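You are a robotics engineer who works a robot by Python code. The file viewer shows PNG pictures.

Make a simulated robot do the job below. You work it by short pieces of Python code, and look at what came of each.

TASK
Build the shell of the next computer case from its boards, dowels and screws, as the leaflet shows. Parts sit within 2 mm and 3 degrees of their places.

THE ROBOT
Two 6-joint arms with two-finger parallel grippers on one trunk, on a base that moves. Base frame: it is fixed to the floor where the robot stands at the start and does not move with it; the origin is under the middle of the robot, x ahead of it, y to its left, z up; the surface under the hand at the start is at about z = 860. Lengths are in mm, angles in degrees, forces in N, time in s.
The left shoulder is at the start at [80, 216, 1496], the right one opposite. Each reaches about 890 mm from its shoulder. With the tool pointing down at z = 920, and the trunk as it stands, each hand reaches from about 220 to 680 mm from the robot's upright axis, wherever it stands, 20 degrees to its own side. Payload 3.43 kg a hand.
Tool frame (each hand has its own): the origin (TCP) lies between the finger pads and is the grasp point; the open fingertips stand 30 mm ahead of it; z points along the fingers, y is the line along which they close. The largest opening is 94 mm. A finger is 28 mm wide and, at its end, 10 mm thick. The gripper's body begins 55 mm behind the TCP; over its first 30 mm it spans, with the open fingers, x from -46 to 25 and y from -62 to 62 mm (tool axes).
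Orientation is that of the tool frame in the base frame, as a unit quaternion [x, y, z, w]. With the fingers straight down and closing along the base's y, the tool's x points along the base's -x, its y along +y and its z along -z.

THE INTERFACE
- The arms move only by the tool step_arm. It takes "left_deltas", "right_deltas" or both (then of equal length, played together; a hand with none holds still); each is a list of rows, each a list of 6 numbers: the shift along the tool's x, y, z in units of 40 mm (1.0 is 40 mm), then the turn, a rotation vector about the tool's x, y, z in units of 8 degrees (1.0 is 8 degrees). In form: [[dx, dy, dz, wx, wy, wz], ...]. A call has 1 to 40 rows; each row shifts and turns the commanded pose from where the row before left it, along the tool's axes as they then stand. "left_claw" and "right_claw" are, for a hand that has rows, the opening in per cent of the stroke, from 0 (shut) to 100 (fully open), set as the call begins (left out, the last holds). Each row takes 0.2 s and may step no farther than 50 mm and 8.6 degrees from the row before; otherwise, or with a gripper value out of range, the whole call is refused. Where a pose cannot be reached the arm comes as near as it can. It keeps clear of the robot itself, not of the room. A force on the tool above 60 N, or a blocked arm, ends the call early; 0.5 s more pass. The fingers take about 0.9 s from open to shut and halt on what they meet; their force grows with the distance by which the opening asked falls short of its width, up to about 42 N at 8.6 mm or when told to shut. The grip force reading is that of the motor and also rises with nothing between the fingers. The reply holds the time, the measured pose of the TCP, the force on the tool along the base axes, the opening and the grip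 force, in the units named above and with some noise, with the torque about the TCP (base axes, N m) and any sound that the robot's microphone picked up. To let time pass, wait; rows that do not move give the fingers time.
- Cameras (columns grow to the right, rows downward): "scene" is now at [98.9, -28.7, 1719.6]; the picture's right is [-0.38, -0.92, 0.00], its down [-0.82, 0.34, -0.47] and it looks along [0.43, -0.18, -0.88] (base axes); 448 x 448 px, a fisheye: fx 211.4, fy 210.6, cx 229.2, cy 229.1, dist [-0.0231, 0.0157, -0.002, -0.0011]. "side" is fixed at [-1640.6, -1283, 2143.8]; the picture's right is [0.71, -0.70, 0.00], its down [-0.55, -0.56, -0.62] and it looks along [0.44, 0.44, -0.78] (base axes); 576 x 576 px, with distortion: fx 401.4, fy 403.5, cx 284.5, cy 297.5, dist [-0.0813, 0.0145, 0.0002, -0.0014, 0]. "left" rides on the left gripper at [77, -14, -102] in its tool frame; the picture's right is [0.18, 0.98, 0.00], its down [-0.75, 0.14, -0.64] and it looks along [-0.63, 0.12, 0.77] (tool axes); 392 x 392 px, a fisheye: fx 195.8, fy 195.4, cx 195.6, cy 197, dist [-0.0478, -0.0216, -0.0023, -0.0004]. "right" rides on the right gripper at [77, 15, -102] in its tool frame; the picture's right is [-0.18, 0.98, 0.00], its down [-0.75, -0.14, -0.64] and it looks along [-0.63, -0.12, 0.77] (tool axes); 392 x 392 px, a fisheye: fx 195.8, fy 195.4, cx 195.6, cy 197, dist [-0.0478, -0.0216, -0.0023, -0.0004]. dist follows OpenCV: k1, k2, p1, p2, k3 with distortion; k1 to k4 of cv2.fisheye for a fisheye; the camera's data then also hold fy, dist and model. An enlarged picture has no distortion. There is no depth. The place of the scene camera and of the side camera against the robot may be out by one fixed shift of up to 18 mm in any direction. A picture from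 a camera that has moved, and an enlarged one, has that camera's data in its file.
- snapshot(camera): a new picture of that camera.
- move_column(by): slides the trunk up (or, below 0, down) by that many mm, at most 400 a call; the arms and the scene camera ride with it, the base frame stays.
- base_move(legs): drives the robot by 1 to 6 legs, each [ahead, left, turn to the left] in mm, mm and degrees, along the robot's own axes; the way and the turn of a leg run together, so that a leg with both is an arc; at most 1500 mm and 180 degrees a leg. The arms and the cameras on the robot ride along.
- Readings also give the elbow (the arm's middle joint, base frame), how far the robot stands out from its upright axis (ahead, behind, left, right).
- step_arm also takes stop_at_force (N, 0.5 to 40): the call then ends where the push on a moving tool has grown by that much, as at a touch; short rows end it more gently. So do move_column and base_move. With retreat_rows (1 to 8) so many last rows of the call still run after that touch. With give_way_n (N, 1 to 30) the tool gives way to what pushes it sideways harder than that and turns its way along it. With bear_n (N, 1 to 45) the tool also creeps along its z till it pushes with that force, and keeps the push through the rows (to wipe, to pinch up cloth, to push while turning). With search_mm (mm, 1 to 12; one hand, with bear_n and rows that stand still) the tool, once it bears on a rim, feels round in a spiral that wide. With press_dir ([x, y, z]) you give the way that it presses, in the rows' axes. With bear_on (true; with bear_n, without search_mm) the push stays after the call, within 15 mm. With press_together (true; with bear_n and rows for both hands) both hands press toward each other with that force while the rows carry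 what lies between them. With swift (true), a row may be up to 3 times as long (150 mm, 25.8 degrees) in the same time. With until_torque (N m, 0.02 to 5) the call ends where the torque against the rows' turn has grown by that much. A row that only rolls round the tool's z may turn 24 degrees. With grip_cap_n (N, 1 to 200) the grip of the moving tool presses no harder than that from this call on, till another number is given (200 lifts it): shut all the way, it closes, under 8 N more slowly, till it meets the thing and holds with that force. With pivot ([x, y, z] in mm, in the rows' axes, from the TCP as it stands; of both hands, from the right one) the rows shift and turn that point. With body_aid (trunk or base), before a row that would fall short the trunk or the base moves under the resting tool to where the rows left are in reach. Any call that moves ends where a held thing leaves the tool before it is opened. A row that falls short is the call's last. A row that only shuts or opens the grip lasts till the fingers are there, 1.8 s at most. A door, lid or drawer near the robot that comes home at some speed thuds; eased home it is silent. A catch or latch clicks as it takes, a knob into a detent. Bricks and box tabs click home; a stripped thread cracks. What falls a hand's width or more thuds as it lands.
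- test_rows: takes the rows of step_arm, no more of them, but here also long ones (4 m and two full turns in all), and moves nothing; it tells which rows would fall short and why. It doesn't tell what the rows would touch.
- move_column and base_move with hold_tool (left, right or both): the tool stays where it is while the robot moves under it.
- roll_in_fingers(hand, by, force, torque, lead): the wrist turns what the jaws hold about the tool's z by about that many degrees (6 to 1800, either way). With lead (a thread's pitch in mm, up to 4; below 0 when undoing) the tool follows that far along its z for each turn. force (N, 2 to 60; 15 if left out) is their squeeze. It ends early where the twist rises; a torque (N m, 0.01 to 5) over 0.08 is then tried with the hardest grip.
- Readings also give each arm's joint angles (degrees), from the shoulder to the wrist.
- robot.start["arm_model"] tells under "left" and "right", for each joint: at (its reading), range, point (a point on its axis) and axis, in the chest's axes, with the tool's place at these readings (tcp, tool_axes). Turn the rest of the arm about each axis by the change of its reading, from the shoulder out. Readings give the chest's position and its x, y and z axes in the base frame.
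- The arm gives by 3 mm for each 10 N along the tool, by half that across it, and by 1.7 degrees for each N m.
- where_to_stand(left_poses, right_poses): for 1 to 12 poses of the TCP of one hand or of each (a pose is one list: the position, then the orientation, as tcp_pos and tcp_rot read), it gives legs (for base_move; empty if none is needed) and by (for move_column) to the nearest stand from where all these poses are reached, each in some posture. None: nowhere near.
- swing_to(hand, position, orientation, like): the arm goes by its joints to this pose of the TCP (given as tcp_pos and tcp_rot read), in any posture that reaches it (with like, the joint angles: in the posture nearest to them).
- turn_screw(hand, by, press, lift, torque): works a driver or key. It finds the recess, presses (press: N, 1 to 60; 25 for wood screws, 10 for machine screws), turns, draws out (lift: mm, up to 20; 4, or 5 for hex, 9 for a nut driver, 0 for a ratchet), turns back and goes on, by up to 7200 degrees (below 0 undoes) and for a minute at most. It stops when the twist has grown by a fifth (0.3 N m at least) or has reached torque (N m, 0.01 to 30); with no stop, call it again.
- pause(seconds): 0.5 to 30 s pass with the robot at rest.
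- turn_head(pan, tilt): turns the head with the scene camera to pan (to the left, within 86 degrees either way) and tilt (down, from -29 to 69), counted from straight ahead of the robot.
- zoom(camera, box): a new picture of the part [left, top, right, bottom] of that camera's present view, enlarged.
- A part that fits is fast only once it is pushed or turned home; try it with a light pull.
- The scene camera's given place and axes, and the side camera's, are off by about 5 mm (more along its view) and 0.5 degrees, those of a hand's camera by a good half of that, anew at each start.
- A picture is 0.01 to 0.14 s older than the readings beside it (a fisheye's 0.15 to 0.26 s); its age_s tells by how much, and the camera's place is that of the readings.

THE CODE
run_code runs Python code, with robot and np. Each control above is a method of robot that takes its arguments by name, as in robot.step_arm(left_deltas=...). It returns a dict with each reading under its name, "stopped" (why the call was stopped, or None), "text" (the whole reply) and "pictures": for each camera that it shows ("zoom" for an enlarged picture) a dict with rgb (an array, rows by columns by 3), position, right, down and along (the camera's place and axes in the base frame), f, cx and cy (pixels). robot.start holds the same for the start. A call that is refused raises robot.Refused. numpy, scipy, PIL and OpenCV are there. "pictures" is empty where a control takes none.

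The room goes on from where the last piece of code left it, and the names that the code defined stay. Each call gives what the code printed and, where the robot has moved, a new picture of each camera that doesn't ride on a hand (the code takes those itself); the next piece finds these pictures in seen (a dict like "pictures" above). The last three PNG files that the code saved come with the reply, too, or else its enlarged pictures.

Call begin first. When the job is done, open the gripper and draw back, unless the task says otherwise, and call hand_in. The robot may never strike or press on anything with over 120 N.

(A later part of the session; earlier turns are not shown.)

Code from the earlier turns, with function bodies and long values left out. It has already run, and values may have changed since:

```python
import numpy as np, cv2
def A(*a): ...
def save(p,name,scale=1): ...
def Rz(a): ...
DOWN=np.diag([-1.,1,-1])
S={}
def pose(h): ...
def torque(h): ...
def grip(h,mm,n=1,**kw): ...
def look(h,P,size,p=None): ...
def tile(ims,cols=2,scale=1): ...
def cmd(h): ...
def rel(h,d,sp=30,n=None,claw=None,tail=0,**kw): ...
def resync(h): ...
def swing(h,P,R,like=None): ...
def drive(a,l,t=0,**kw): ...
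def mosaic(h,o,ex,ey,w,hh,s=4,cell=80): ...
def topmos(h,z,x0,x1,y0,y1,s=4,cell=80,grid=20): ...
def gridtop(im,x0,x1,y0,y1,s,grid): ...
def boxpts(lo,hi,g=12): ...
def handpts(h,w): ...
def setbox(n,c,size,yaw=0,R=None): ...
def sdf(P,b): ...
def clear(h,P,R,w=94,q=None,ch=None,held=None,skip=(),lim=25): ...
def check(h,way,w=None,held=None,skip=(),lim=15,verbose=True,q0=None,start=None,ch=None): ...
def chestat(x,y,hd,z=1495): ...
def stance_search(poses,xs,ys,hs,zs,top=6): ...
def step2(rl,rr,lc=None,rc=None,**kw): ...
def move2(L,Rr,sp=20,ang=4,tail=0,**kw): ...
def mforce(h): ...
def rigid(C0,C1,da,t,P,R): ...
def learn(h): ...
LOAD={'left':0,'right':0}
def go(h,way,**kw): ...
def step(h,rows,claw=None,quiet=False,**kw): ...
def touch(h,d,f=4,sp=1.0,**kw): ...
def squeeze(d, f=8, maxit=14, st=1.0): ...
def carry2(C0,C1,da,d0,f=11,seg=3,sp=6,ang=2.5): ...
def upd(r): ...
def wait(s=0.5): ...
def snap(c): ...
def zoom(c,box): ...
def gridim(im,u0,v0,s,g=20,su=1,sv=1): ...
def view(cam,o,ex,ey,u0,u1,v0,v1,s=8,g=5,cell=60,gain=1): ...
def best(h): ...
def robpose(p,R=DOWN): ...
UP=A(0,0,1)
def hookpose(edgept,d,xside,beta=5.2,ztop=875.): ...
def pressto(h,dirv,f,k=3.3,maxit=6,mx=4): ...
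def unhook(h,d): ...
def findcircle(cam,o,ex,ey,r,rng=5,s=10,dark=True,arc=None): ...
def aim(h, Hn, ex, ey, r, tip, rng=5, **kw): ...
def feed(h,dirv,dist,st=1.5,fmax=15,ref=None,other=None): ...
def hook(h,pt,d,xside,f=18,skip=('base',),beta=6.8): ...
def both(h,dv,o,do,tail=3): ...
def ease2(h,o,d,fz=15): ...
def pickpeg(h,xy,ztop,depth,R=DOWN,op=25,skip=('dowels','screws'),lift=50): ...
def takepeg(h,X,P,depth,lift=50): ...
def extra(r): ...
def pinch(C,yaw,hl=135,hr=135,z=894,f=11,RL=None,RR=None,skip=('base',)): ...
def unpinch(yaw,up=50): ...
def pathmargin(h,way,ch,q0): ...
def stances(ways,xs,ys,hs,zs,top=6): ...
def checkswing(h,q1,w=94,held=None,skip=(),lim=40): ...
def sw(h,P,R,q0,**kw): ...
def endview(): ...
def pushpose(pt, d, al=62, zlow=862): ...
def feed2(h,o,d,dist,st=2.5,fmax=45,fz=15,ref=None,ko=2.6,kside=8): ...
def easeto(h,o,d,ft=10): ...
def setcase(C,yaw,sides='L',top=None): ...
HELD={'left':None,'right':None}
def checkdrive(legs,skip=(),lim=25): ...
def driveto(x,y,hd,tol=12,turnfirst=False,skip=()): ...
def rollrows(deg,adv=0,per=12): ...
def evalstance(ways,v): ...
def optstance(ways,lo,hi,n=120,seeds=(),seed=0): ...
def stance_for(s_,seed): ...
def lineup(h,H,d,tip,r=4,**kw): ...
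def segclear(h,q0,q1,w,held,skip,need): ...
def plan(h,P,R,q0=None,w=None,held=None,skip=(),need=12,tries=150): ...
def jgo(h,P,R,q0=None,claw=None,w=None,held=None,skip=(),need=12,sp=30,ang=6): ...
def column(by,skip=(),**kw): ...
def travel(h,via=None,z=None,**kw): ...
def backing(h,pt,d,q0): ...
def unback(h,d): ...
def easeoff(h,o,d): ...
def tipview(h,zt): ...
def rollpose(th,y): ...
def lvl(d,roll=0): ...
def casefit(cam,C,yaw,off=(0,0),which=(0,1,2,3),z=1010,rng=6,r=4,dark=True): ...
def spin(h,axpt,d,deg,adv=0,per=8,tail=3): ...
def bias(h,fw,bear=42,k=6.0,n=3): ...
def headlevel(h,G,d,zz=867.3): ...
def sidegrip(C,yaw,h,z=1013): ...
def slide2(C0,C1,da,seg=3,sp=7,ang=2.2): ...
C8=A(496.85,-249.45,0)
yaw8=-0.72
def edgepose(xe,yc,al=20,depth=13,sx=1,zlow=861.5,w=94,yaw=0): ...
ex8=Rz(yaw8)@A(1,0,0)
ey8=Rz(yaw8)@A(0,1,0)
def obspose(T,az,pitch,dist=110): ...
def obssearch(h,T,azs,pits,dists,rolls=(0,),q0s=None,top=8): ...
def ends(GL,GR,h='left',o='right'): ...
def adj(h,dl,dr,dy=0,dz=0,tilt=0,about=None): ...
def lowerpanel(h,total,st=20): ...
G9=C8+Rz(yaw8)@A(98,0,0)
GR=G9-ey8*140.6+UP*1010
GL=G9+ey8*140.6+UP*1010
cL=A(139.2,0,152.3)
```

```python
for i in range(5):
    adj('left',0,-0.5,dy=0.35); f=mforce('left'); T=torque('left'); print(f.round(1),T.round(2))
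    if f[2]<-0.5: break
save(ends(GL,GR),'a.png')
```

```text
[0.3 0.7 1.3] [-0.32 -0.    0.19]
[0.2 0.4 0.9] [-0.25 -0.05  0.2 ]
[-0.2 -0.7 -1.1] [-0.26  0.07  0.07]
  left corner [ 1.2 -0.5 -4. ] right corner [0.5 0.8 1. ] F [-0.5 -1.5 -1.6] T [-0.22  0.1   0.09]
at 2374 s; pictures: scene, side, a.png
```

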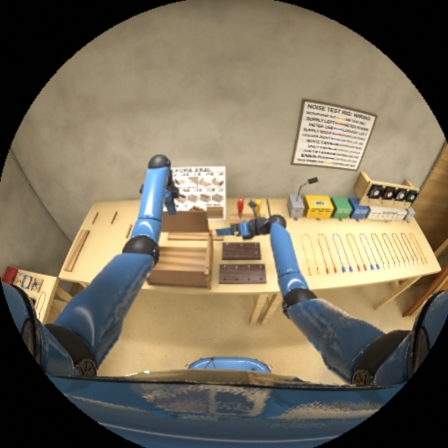

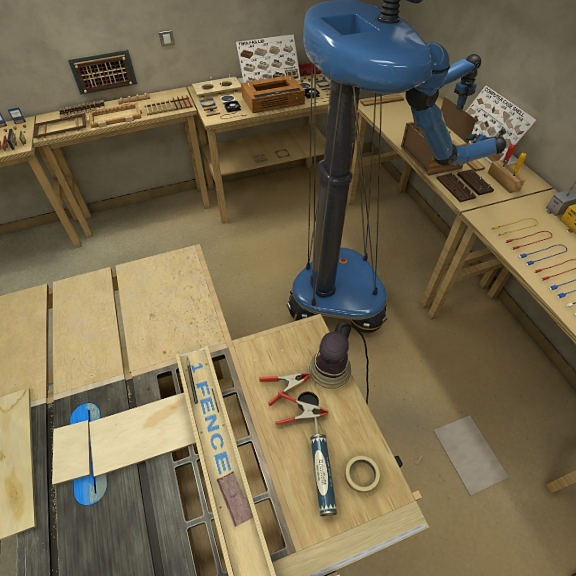

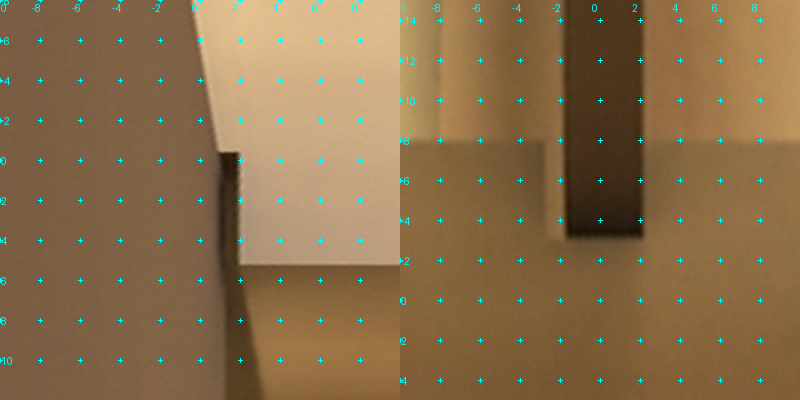

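```python
adj('left',0,0.3,dy=-0.3,dz=-2,tilt=0.4,about=cL); print(mforce('left'),torque('left'))
adj('left',-0.2,0.5,dy=-0.3,dz=-3,tilt=0.5,about=cL)
save(ends(GL,GR),'a.png')
```

```text
[ 0.26 -1.86 -0.67] [-0.2   0.04  0.04]
  left corner [-0.1  0.2 -7.2] right corner [-0.5  1.4 -9.4] F [-0.2  0.2 -0.9] T [-0.01 -0.    0.01]
at 2377 s; pictures: scene, side, a.png
```

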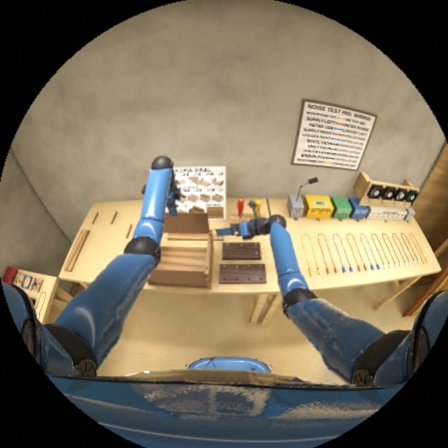

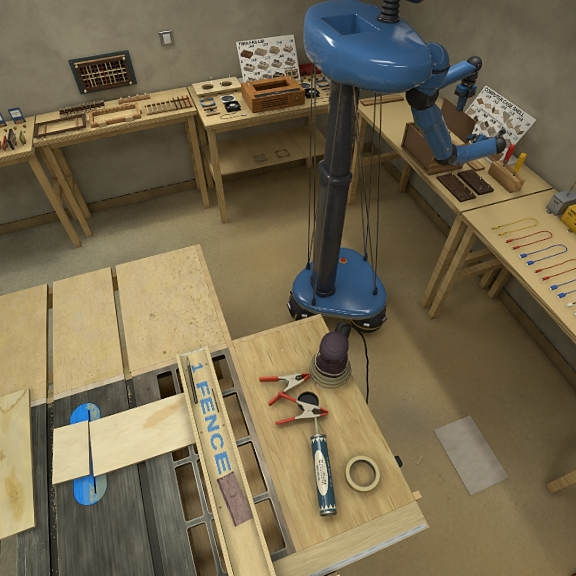

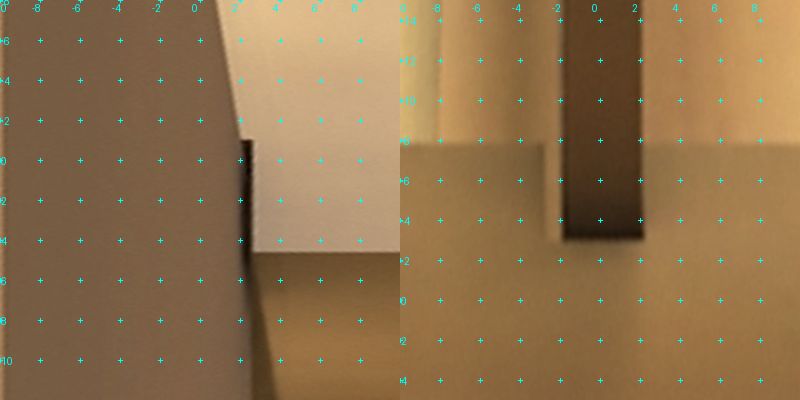

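```python
adj('left',0,0.3,dz=-2,tilt=-0.2,about=A(0,0,153))
ok=lowerpanel('left',118)
if ok:
    for i in range(12):
        rel('left',-UP*1.0,tail=3); print(pose('left')[0].round(1),mforce('left').round(1))
        if mforce('left')[2]>0.6: break
save(tile([look('scene',G9+UP*950,380),view('right',GR,-ex8,-UP,-10,10,-15,5,s=20,g=2,gain=1.3)]),'a.png')
```

```text
z 1132.7 [-0.4 -1.5 -0.7] [-0.17  0.    0.04]
  z 1112.3 [-0.2 -0.4 -1.3] [-0.04  0.01  0.01]
  z 1092.9 [ 0.3 -0.5 -1.5] [-0.01 -0.04  0.03]
  z 1073.2 [ 0.  -0.  -1.5] [-0.02  0.01  0.02]
  z 1055.1 [ 0.  -0.1 -1.2] [-0.    0.01  0.  ]
  z 1034.9 [-0.1 -0.3 -1.6] [ 0.01  0.03 -0.02]
[ 596.5 -249.  1033.4] [-0.2 -0.1 -1.2]
[ 594.9 -248.6 1032.7] [-0.5 -0.3 -1.2]
[ 594.3 -249.1 1030.4] [-1.2 -0.3 -0.8]
[ 594.3 -249.6 1031.6] [-1.   0.6 -1.1]
[ 594.7 -249.4 1030.7] [-1.1  0.2 -0.5]
[ 594.7 -249.4 1030.6] [-1.2  0.2  0.5]
[ 594.3 -249.4 1030.6] [0.3 0.3 2.7]
at 2396 s; pictures: scene, side, a.png
```

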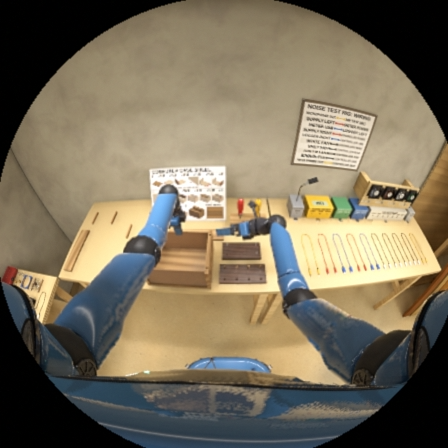

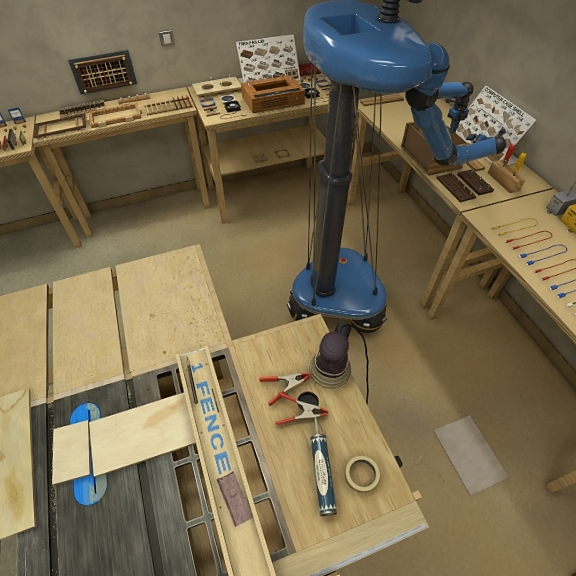

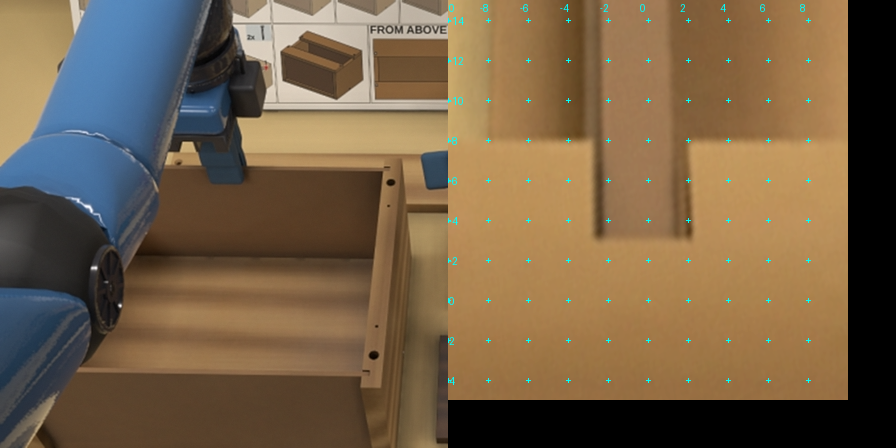

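```python
grip('left',22,n=2); HELD['left']=None; LOAD['left']=0
rel('left',UP*48,sp=8,tail=1); setbox('panel2',G9+UP*942,[4,280,134],yaw8)
save(tile([view('right',GR,-ex8,-UP,-10,10,-15,5,s=20,g=2,gain=1.3),view('left',GL,-ex8,-ey8,-10,10,-8,12,s=20,g=2,gain=1.3),look('scene',C8+UP*950,440)],3),'a.png')
P,R=cmd('left'); go('left',[(P+UP*15,R)]); travel('left',z=1170)
P,R=cmd('right'); go('right',[(P-R[:,2]*30+UP*20,R)]); travel('right',z=1170)
for xy in ((490.8,-456.8),(490.8,-511)):
    for a in (0,90,-90):
        print(xy,a,clear('left',A(*xy,909),Rz(a)@DOWN,25,skip=('dowels','table')))
driveto(-20,-560,0)
save(topmos('scene',892.5,400,660,-660,-400,s=3.5),'b.png')
```

```text
left path margin 18, end [  1.  50.  47.   0. -97. -91.] {}
  jgo left 2 pts; q [  0.  -3. 135.   0. -87.  -0.] err [ 1.2  1.6 -1.4]
  right path margin 27, end [ -2.  28.  71.  56. -76. 145.] {}
  jgo right 2 pts; q [  0.  -3. 135.   0. -87.   0.] err [ 1.  -0.8  0.5]
(490.8, -456.8) 0 {'body-sideR': -4.9, 'wrist-sideR': 20.6}
(490.8, -456.8) 90 {'body-sideR': 11.2, 'wrist-sideR': 20.6}
(490.8, -456.8) -90 {'camera-sideR': -4.7, 'wrist-sideR': 20.6}
(490.8, -511) 0 {}
(490.8, -511) 90 {}
(490.8, -511) -90 {'camera-sideR': 5.5}
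  base [ -21.6 -558.8   -0.4]
at 2415 s; pictures: scene, side, a.png, b.png
```

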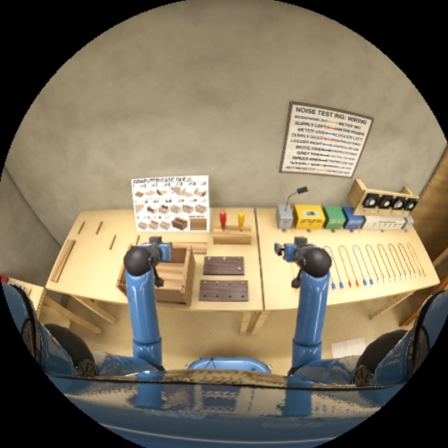

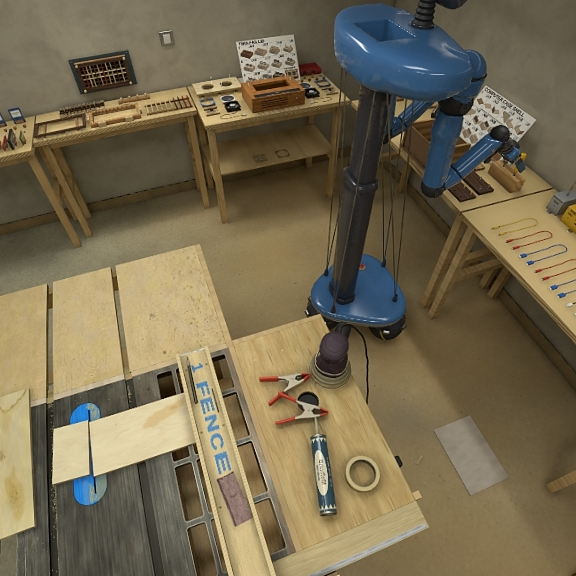

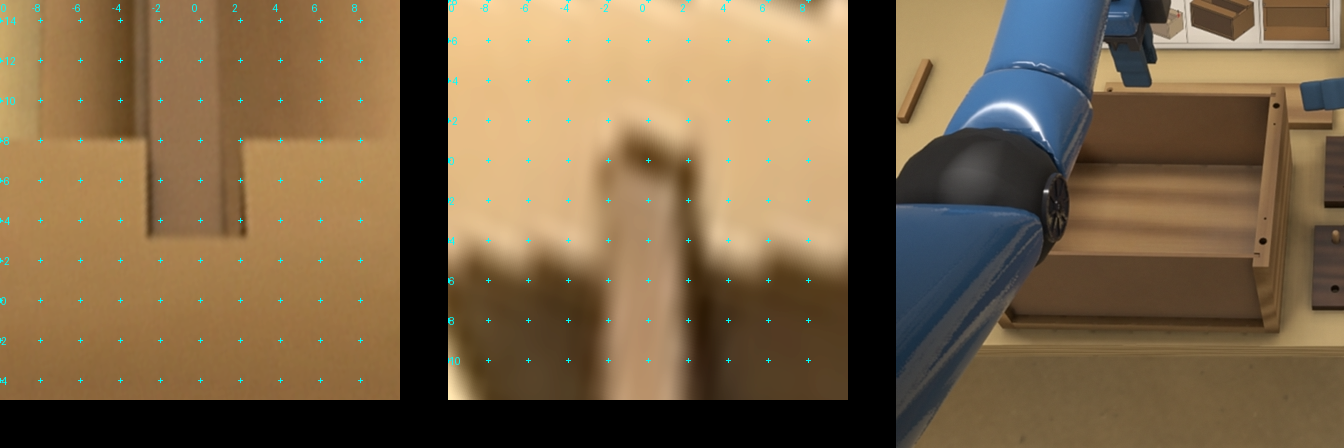

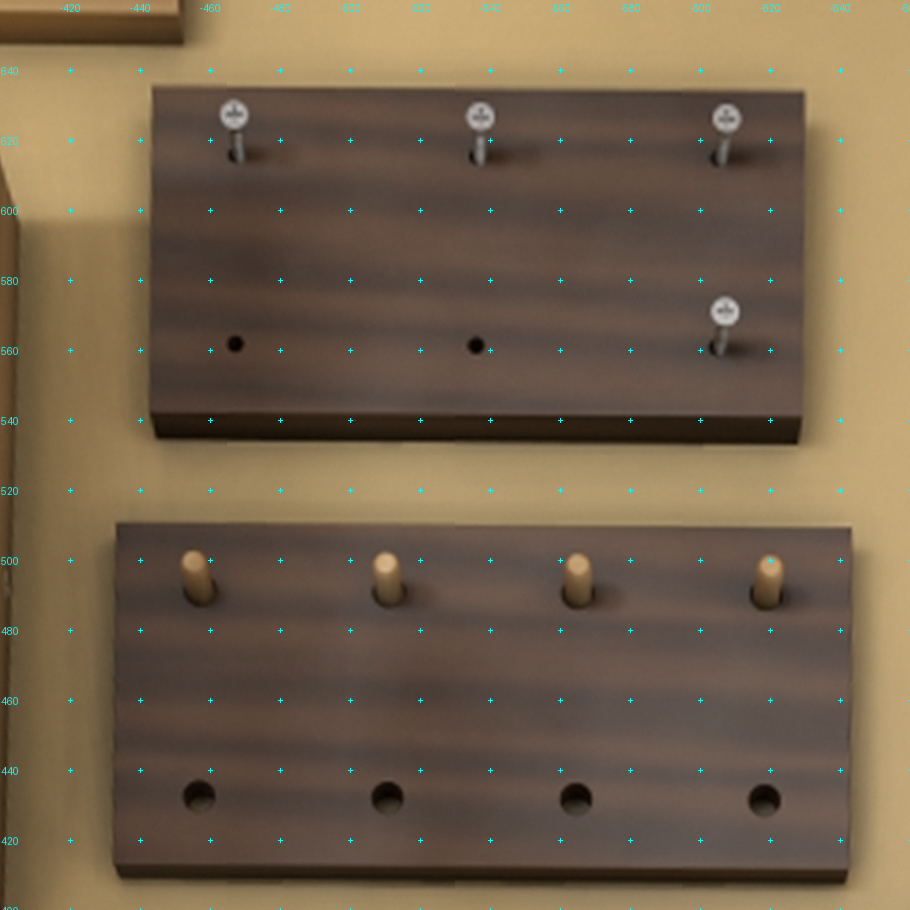

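```python
jgo('left',A(490.8,-511,985),DOWN,[-20,10,90,0,-100,20],claw=25)
X,P,im=pickpeg('left',(490.8,-511),892.5,13); save(im,'a.png')
```

```text
jgo left 2 pts; q [ -21.   18.   84.   -0. -102.   21.] err [-0.4  0.5 -0.4]
  left path margin 15, end [-21.  18.  80.   0. -97.  21.] {}
  left path margin 23, end [-21.  18.  75.  -0. -92.  21.] {}
  top at [ 490.9 -511.9  892.5] tool [ 1.9 -0.4 41.2] score 0.16
at 2420 s; pictures: scene, side, a.png
```

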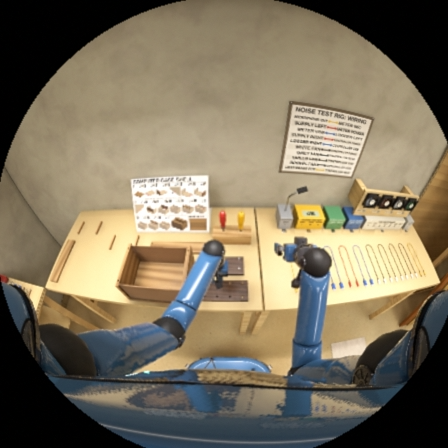

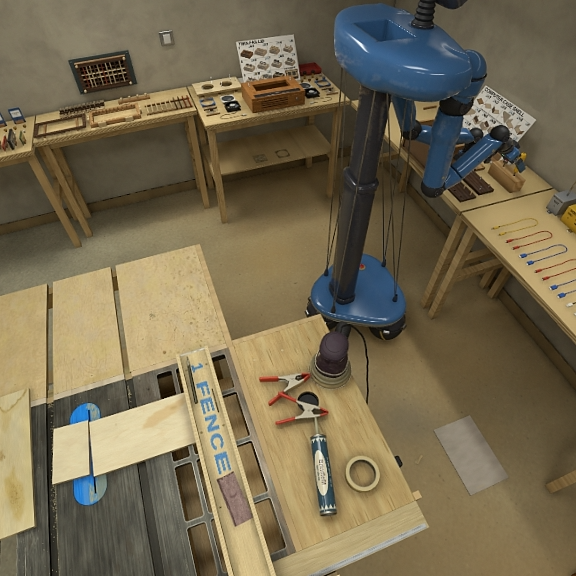

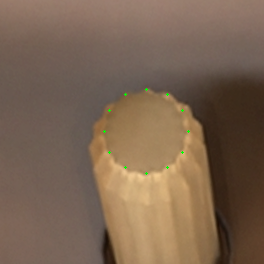

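```python
imL=takepeg('left',X,P,12); 
P,R=cmd('left'); go('left',[(P+UP*40,R)]); travel('left',z=1170)
jgo('right',A(490.8,-565,985),DOWN,[-20,10,90,0,-100,-20],claw=25)
X,P,im=pickpeg('right',(490.8,-565),892.5,13); save(tile([imL,im]),'a.png')
```

```text
closed 6.2 [-0.6 -0.7  0.1]
  left path margin 11, end [ -21.   18.   86.   -0. -104.   21.] {}
  jgo left 2 pts; q [  0.  -3. 135.   1. -87.  -0.] err [-0.7  0.6  0. ]
  jgo right 2 pts; q [ -26.   21.   80.   -0. -101.   26.] err [-0.2 -0.7  1. ]
  right path margin 17, end [-26.  21.  75.  -0. -96.  26.] {}
  right path margin 24, end [-26.  21.  70.  -0. -91.  26.] {}
  top at [ 490.2 -565.3  892.5] tool [ 0.5 -0.8 38.7] score 0.23
at 2435 s; pictures: scene, side, a.png
```

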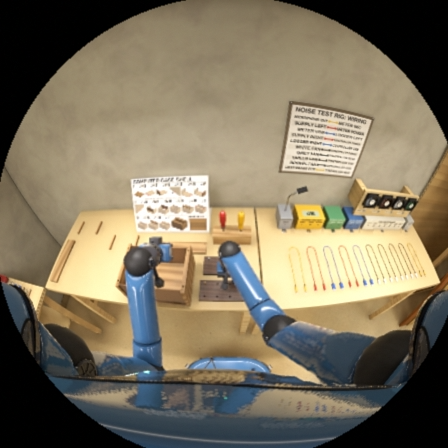

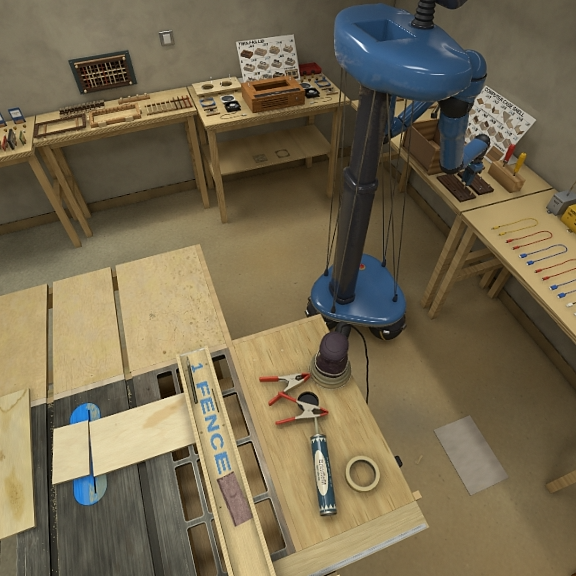

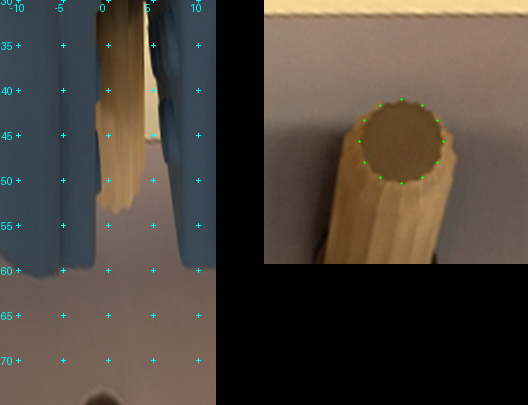

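```python
imR=takepeg('right',X,P,12)
P,R=cmd('right'); go('right',[(P+UP*40,R)]); travel('right',z=1170)
def cp(lx,ly,z): return A(C8[0],C8[1],z)+Rz(yaw8)@A(lx,ly,0)
HL=cp(-83.1,142.5,1010); HR=cp(-83.1,-142.5,1010); Rc=Rz(yaw8)@DOWN
ways=[(h,[(H+UP*85,Rc),(H+UP*30,Rc)],[[0,40,60,0,-100,0]]) for h,H in (('left',HL),('right',HR))]
for x in (-220,-240,-260,-275): 
    m,Q=evalstance(ways,(x,-248,0,1496)); print(x,m,None if Q is None else [q.round(0) for q in Q[0]])
driveto(-255,-248,0)
tipL=A(0,0,48); tipR=A(0,0,48)
jgo('left',HL+UP*(48+22),Rc,[-7,45,55,0,-100,7])
sh,e,im,X=aim('left',HL,A(0,-1,0),A(-1,0,0),4,tipL)
save(tile([imR,im,tipview('left',48)],3),'a.png')
```

```text
closed 6.2 [-1.   0.8  0. ]
  right path margin 11, end [ -26.   21.   83.    0. -104.   26.] {}
  jgo right 2 pts; q [  0.  -4. 136.   0. -86.  -0.] err [ 0.4 -2.3 -0.8]
-220 5.204636710443964 [array([  -8.,   37.,   72.,    0., -109.,    7.]), array([  -8.,   37.,   72.,    0., -109.,    7.]), array([  -8.,   36.,   65.,    0., -100.,    7.])]
-240 8.146966725162443 [array([  -7.,   41.,   65.,    0., -106.,    7.]), array([  -7.,   41.,   65.,    0., -106.,    7.]), array([ -7.,  40.,  57.,   0., -97.,   7.])]
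-260 11.578284736908572 [array([  -7.,   45.,   58.,    0., -103.,    6.]), array([  -7.,   45.,   58.,    0., -103.,    6.]), array([ -7.,  45.,  48.,   0., -93.,   6.])]
-275 14.62242323729096 [array([  -7.,   48.,   51.,    0., -100.,    6.]), array([  -7.,   48.,   51.,    0., -100.,    6.]), array([ -7.,  49.,  40.,  -0., -89.,   6.])]
  base [-259.1 -248.2   -0.5]
  jgo left 2 pts; q [  -7.   44.   57.    0. -101.    6.] err [ 0.2 -0.1  0.1]
  hole [ 415.7 -105.9 1010. ] score 0.49 r 4.0 tool err [-0.25 -0.41 21.93]
at 2452 s; pictures: scene, side, a.png
```

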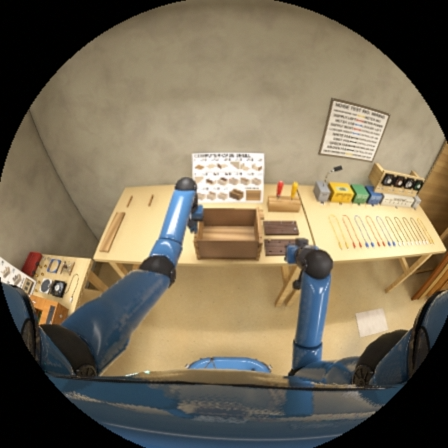

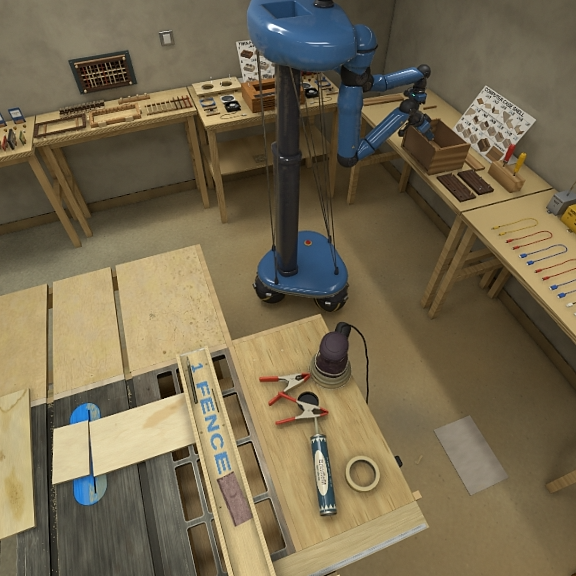

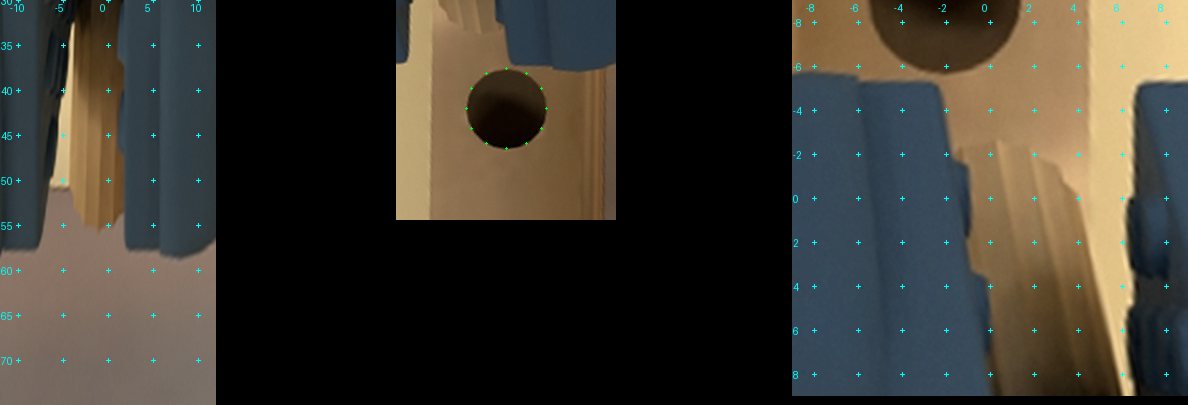

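```python
tipL=A(-0.3,0.3,48)
P,R=best('left'); rel('left',X+UP*3-(P+R@tipL),sp=4,tail=2)
P,R=best('left'); print(R.T@(X-P)-tipL); save(tipview('left',48),'a.png')
```

```text
[0.92 0.4  3.52]
at 2454 s; pictures: scene, side, a.png
```

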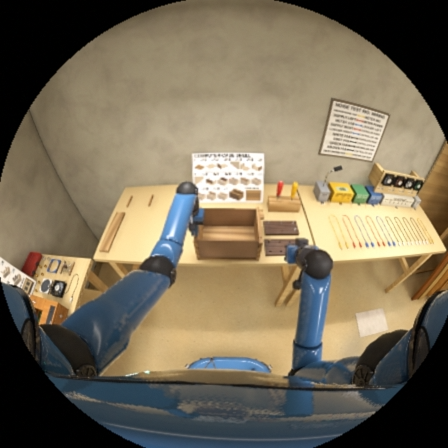

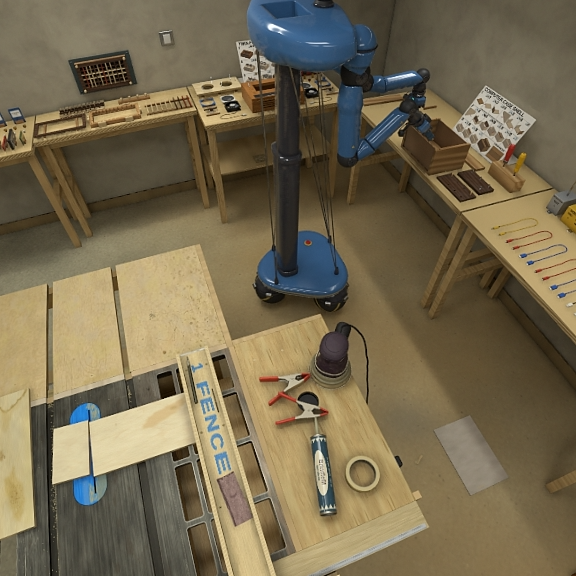

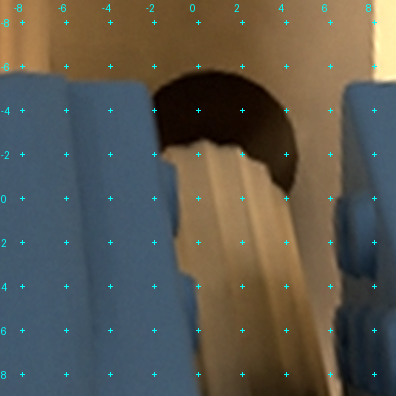

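```python
def feedv(h,dist,st=1.5,fmax=12,z0=None,ks=5):
    n=int(np.ceil(dist/st))
    for i in range(n):
        f=mforce(h); s=A(f[0],f[1],0); s=np.clip(s/ks,-0.5,0.5) if (ks and np.linalg.norm(s)>1) else 0*s
        r=rel(h,-UP*dist/n+s,sp=st+1,tail=3); f=mforce(h)
        print('   depth %.1f'%(z0-pose(h)[0][2]),f.round(1),torque(h).round(2))
        if r['stopped'] or f[2]>fmax: break
    return f[2]
rel('left',R@A(0.7,0.4,0),tail=3)
feedv('left',9,1.5,fmax=7,z0=1058); save(look('left',HL,40),'a.png')
```

```text
depth -0.9 [-0.8 -0.2 -0.3] [0.03 0.06 0.03]
   depth 0.4 [-1.  -0.1  1.8] [ 0.01  0.07 -0.02]
   depth 0.2 [-2.1  0.1  2.2] [-0.01  0.09 -0.03]
   depth 0.6 [-1.6  0.8  4.3] [ 0.04 -0.02 -0.02]
   depth 0.5 [-1.7  0.3  5.6] [-0.02 -0.05  0.01]
   depth 2.3 [-2.   0.5  7.8] [-0.01 -0.02  0.01]
at 2461 s; pictures: scene, side, a.png
```

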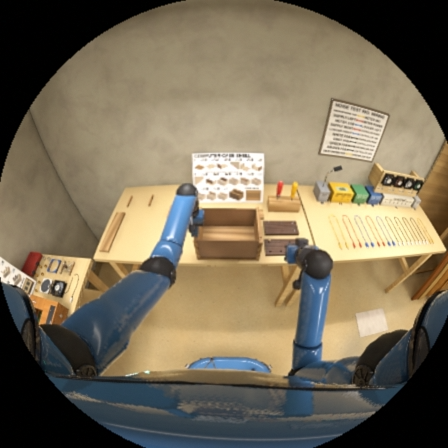

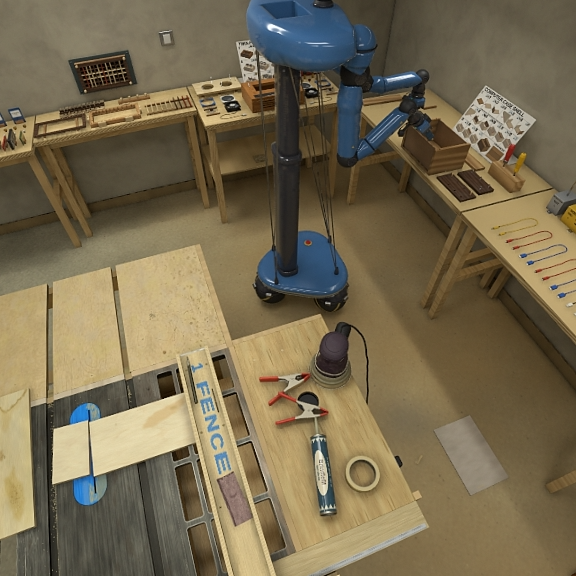

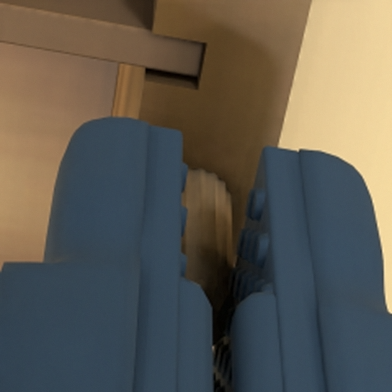

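```python
P,R=best('left'); print(P, R.T@(X-P))
save(tile([view('left',A(X[0],X[1],1010),R[:,1],-R[:,0],-9,9,-9,9,s=22,g=2,gain=1.6),look('scene',HL+UP*10,60),look('right',HL+UP*10,60)],3),'a.png')
```

```text
[ 413.89 -106.34 1055.33] [-1.72  0.47 45.34]
at 2461 s; pictures: a.png
```

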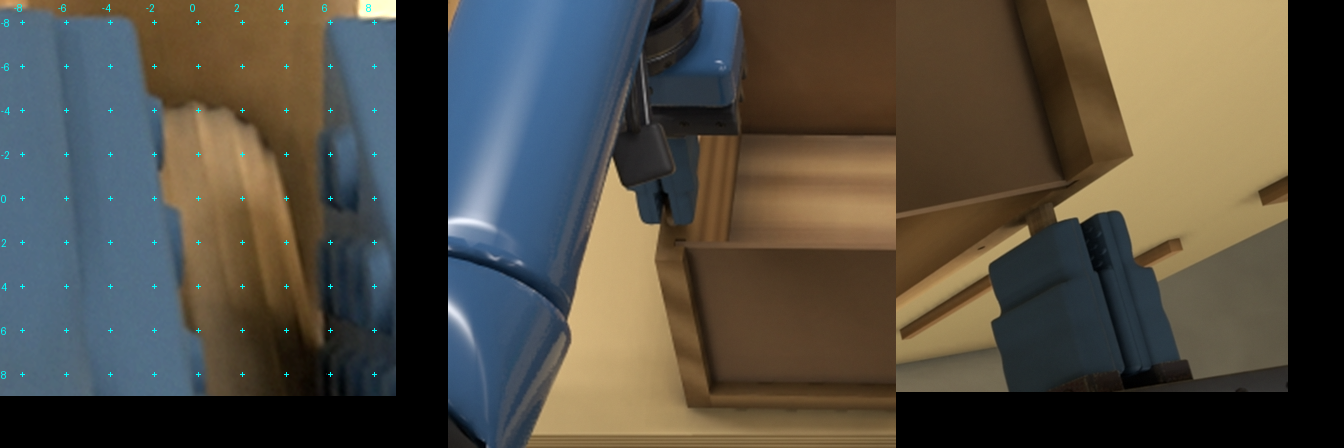

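```python
im0=look('right',HL+UP*5,20)
for i in range(4):
    rel('left',UP*1.5,tail=3); print(pose('left')[0].round(1),mforce('left').round(1))
rel('left',UP*2.5,tail=3)
P,R=best('left'); print(P, R.T@(X-P),S['left_width'])
save(tile([im0,tipview('left',48),view('left',P,R[:,1],R[:,2],-12,12,30,70,s=10),look('right',HL+UP*5,20)],4),'a.png')
```

```text
[ 414.1 -105.7 1055.7] [-0.4  2.4  5.8]
[ 414.1 -105.6 1055.7] [1.  0.5 2.8]
[ 414.  -105.5 1055.7] [1.8 0.5 1.3]
[ 413.9 -105.4 1055.7] [ 2.   0.1 -2.8]
[ 413.03 -106.64 1060.24] [-2.76  0.67 50.24] 6.2
at 2466 s; pictures: scene, side, a.png
```

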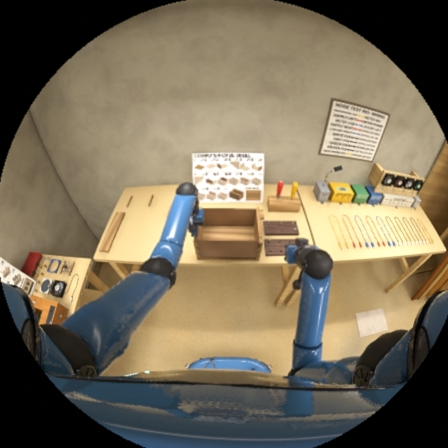

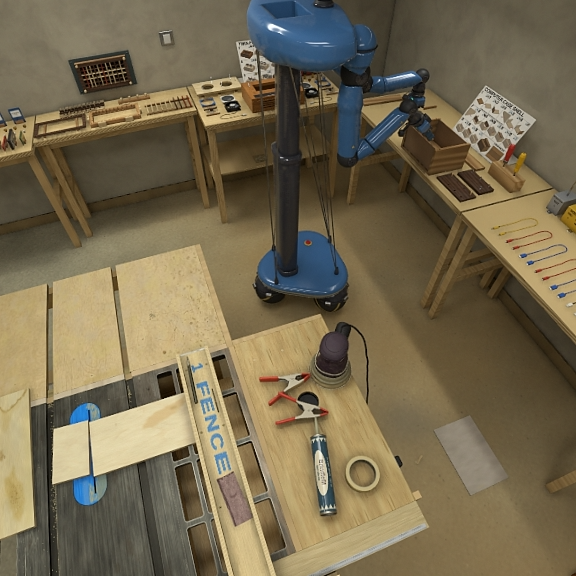

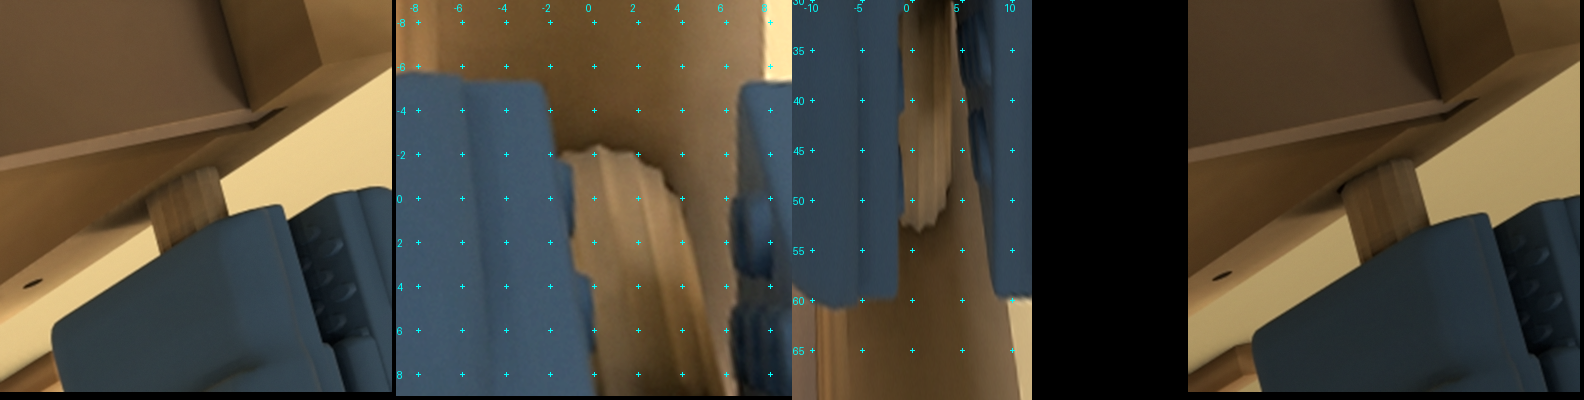

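```python
rel('left',A(2.0,0.3,0),tail=3); P,R=best('left'); print(P)
feedv('left',18,2,fmax=13,z0=1058,ks=0); save(tile([look('right',HL+UP*5,20),tipview('left',48)]),'a.png')
```

```text
[ 414.11 -104.95 1058.76]
   depth 0.1 [-1.  -1.  -0.5] [-0.07  0.02 -0.01]
   depth 0.6 [-1.  -0.4  3. ] [0.01 0.02 0.  ]
   depth 2.2 [-2.5 -1.3  4.8] [-0.04  0.1  -0.03]
   depth 2.7 [-1.6 -1.7  6.6] [ 0.    0.04 -0.01]
   depth 3.9 [-3.5  0.2  9.5] [ 0.01  0.07 -0.03]
   depth 5.1 [-1.9  0.8 11. ] [ 0.02  0.04 -0.03]
   depth 4.4 [-4.1  1.1 13.4] [0.05 0.13 0.01]
at 2475 s; pictures: scene, side, a.png
```

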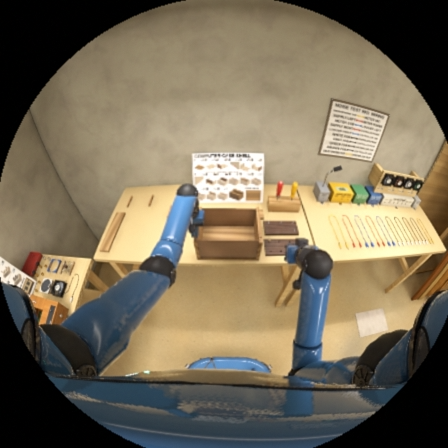

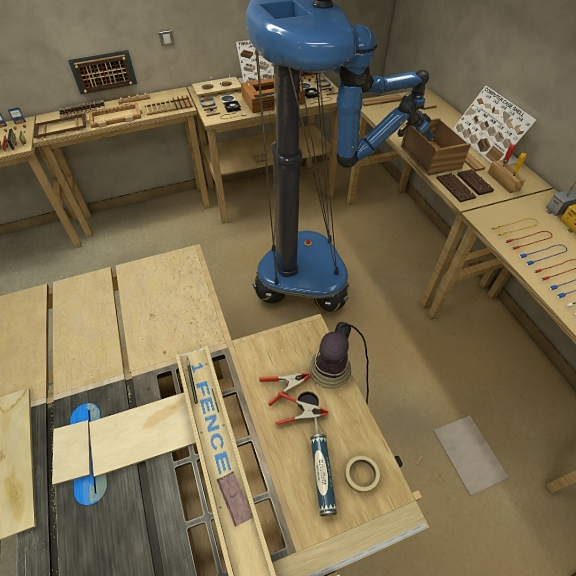

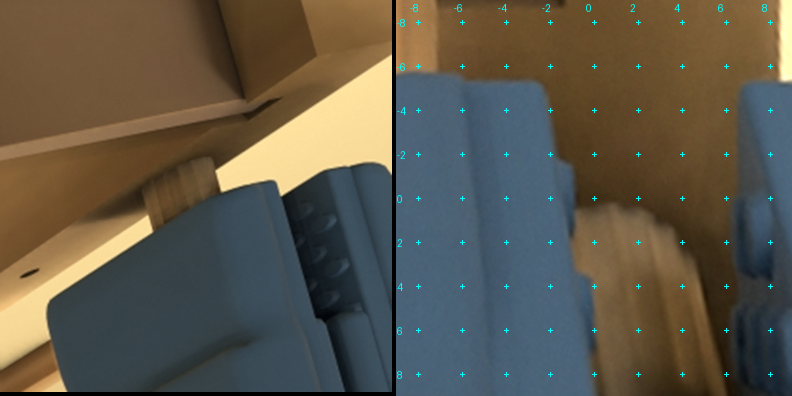

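```python
feedv('left',6,2,fmax=17,z0=1058,ks=8)
def easev(h,st=3):
    for i in range(25):
        f=mforce(h)
        if f[2]<1.5: break
        rel(h,UP*min(st,f[2]/2+0.3)+np.clip(A(f[0],f[1],0)/10,-0.4,0.4)*(f[2]<8),sp=st+1,tail=2)
    print('  eased',pose(h)[0].round(1),mforce(h).round(1))
easev('left'); grip('left',22,n=2); resync('left')
P,R=best('left'); rel('left',A(X[0],X[1],1010+25+30+12)-P,sp=5,tail=1); grip('left',0,n=2)
save(tile([look('right',HL+UP*15,40),look('left',HL+UP*15,50)]),'a.png')
```

```text
depth 5.1 [-3.   0.7 15.2] [ 0.03  0.11 -0.03]
   depth 6.4 [-2.9  1.2 16.8] [ 0.    0.04 -0.04]
   depth 8.0 [-3.2 -0.1 17.9] [-0.    0.08 -0.02]
  eased [ 413.9 -105.6 1047.7] [ 0.1 -2.9 -1. ]
at 2485 s; pictures: scene, side, a.png
```

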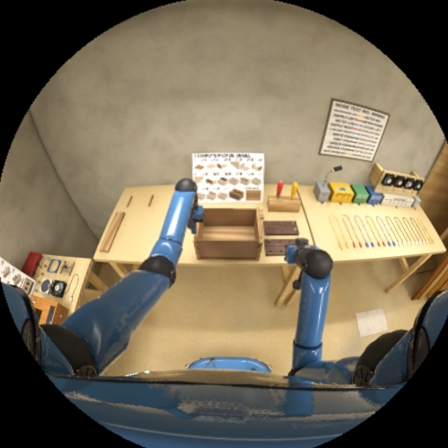

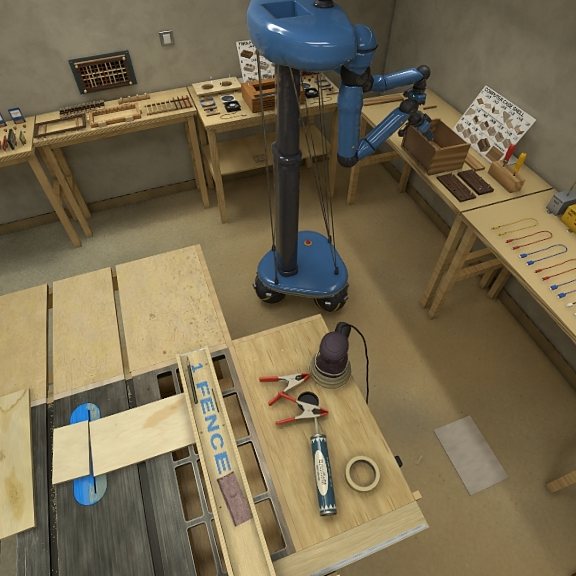

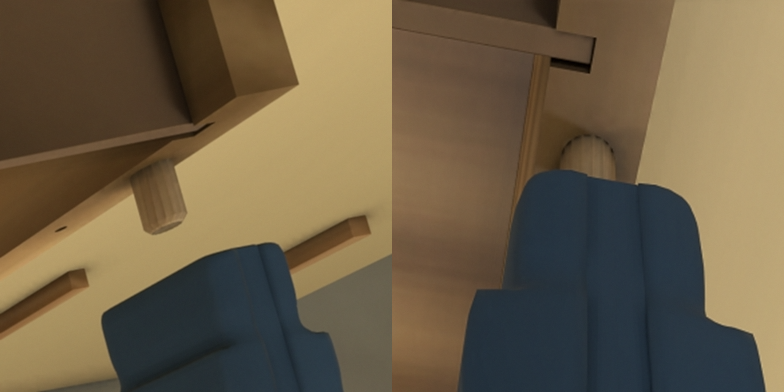

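```python
def pressdown(h,ztop,fmax=47.5,home=None,st=3.0,ks=7,maxit=60):
    for i in range(maxit):
        f=mforce(h); s=A(f[0],f[1],0); s=np.clip(s/ks,-0.7,0.7) if np.linalg.norm(s)>2 else 0*s
        d=st if f[2]<fmax-9 else 1.6
        r=rel(h,-UP*d+s,sp=st+1,tail=3); f=mforce(h); P=pose(h)[0]
        if i%2==0 or f[2]>fmax-9: print('   proud %.1f'%(P[2]-30-ztop),P[:2].round(1),f.round(1),torque(h).round(2))
        if r['stopped'] or f[2]>fmax: break
touch('left',[0,0,-22],f=3,sp=2); print(pose('left')[0][2]-1040)
pressdown('left',1010)
```

```text
touch left stopped in row 11  [ 414.  -105.1 1059.5] [-0.3  0.2  1.6] 
19.5
   proud 19.4 [ 413.9 -105.1] [-0.6  0.2  4.5] [-0.    0.01  0.01]
   proud 19.2 [ 413.8 -105.2] [-1.5  1.2 14.5] [0.01 0.04 0.02]
   proud 17.6 [ 412.5 -106.3] [-1.2  1.7 22.8] [ 0.03  0.   -0.06]
   proud 16.7 [ 413.  -105.6] [-2.6  1.  27.9] [ 0.02  0.08 -0.02]
   proud 12.7 [ 415.2 -106.7] [-1.5  1.5 34.9] [0.03 0.03 0.01]
   proud 11.2 [ 413.4 -105.3] [-2.3  1.4 40. ] [ 0.02  0.03 -0.01]
   proud 10.6 [ 413.9 -105.8] [-3.6  0.5 41.7] [-0.02  0.02 -0.03]
   proud 10.1 [ 413.9 -105.8] [-2.1  0.2 43.1] [-0.   -0.01  0.01]
   proud 9.0 [ 413.7 -106.2] [-2.1  0.2 44.3] [-0.05 -0.    0.02]
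   proud 8.4 [ 412.7 -104.9] [-2.4  0.5 46. ] [-0.02 -0.02 -0.01]
   proud 7.5 [ 413. -105.] [-1.1  0.3 47.3] [ 0.   -0.03  0.  ]
   proud 7.4 [ 412.9 -105. ] [-1.6  0.9 50. ] [ 0.01 -0.08 -0.02]
at 2503 s; pictures: scene, side
```

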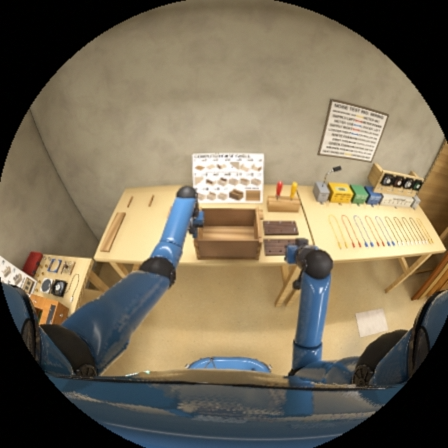

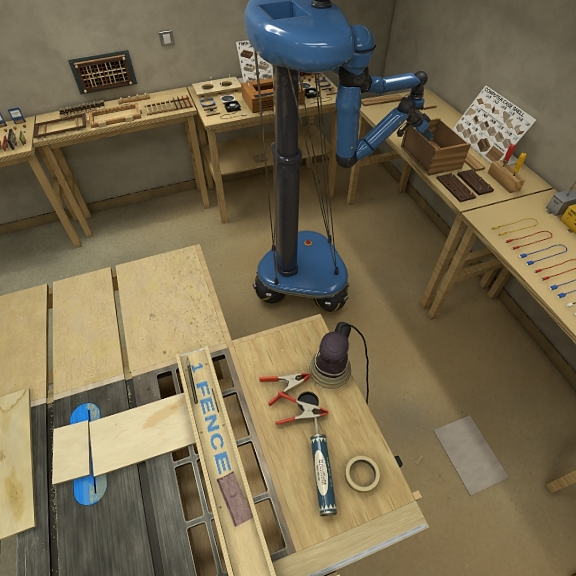

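```python
def easev(h,st=3):
    for i in range(30):
        f=mforce(h)
        if f[2]<1.5: break
        s=A(f[0],f[1],0); s=np.clip(s/7,-0.7,0.7) if np.linalg.norm(s)>2 else 0*s
        rel(h,UP*min(st,f[2]/2+0.3)+s,sp=st+1,tail=2)
    print('  eased',pose(h)[0].round(1),mforce(h).round(1))
easev('left'); rel('left',UP*30,sp=6,tail=1); learn('left')
im0=view('right',HL,-ey8,-UP,-15,15,-15,8,s=14,g=2)
travel('left',z=1170)
jgo('right',HR+UP*(48+22),Rc,[-7,45,55,0,-100,-7])
sh,e,im,X=aim('right',HR,A(0,-1,0),A(-1,0,0),4,tipR)
save(tile([im0,im,tipview('right',48)],3),'a.png')
```

```text
eased [ 412.4 -104.  1049.4] [ 0.1 -0.2  0.2]
  jgo left 2 pts; q [ -1.  -4. 136.  -1. -88.   1.] err [-2.1 -1.8  0.3]
  jgo right 2 pts; q [  -8.   44.   57.   -0. -101.    8.] err [ 1.3  2.1 -0.2]
  hole [ 412.8 -389.3 1010. ] score 0.48 r 4.0 tool err [-0.04  0.58 21.54]
at 2518 s; pictures: scene, side, a.png
```

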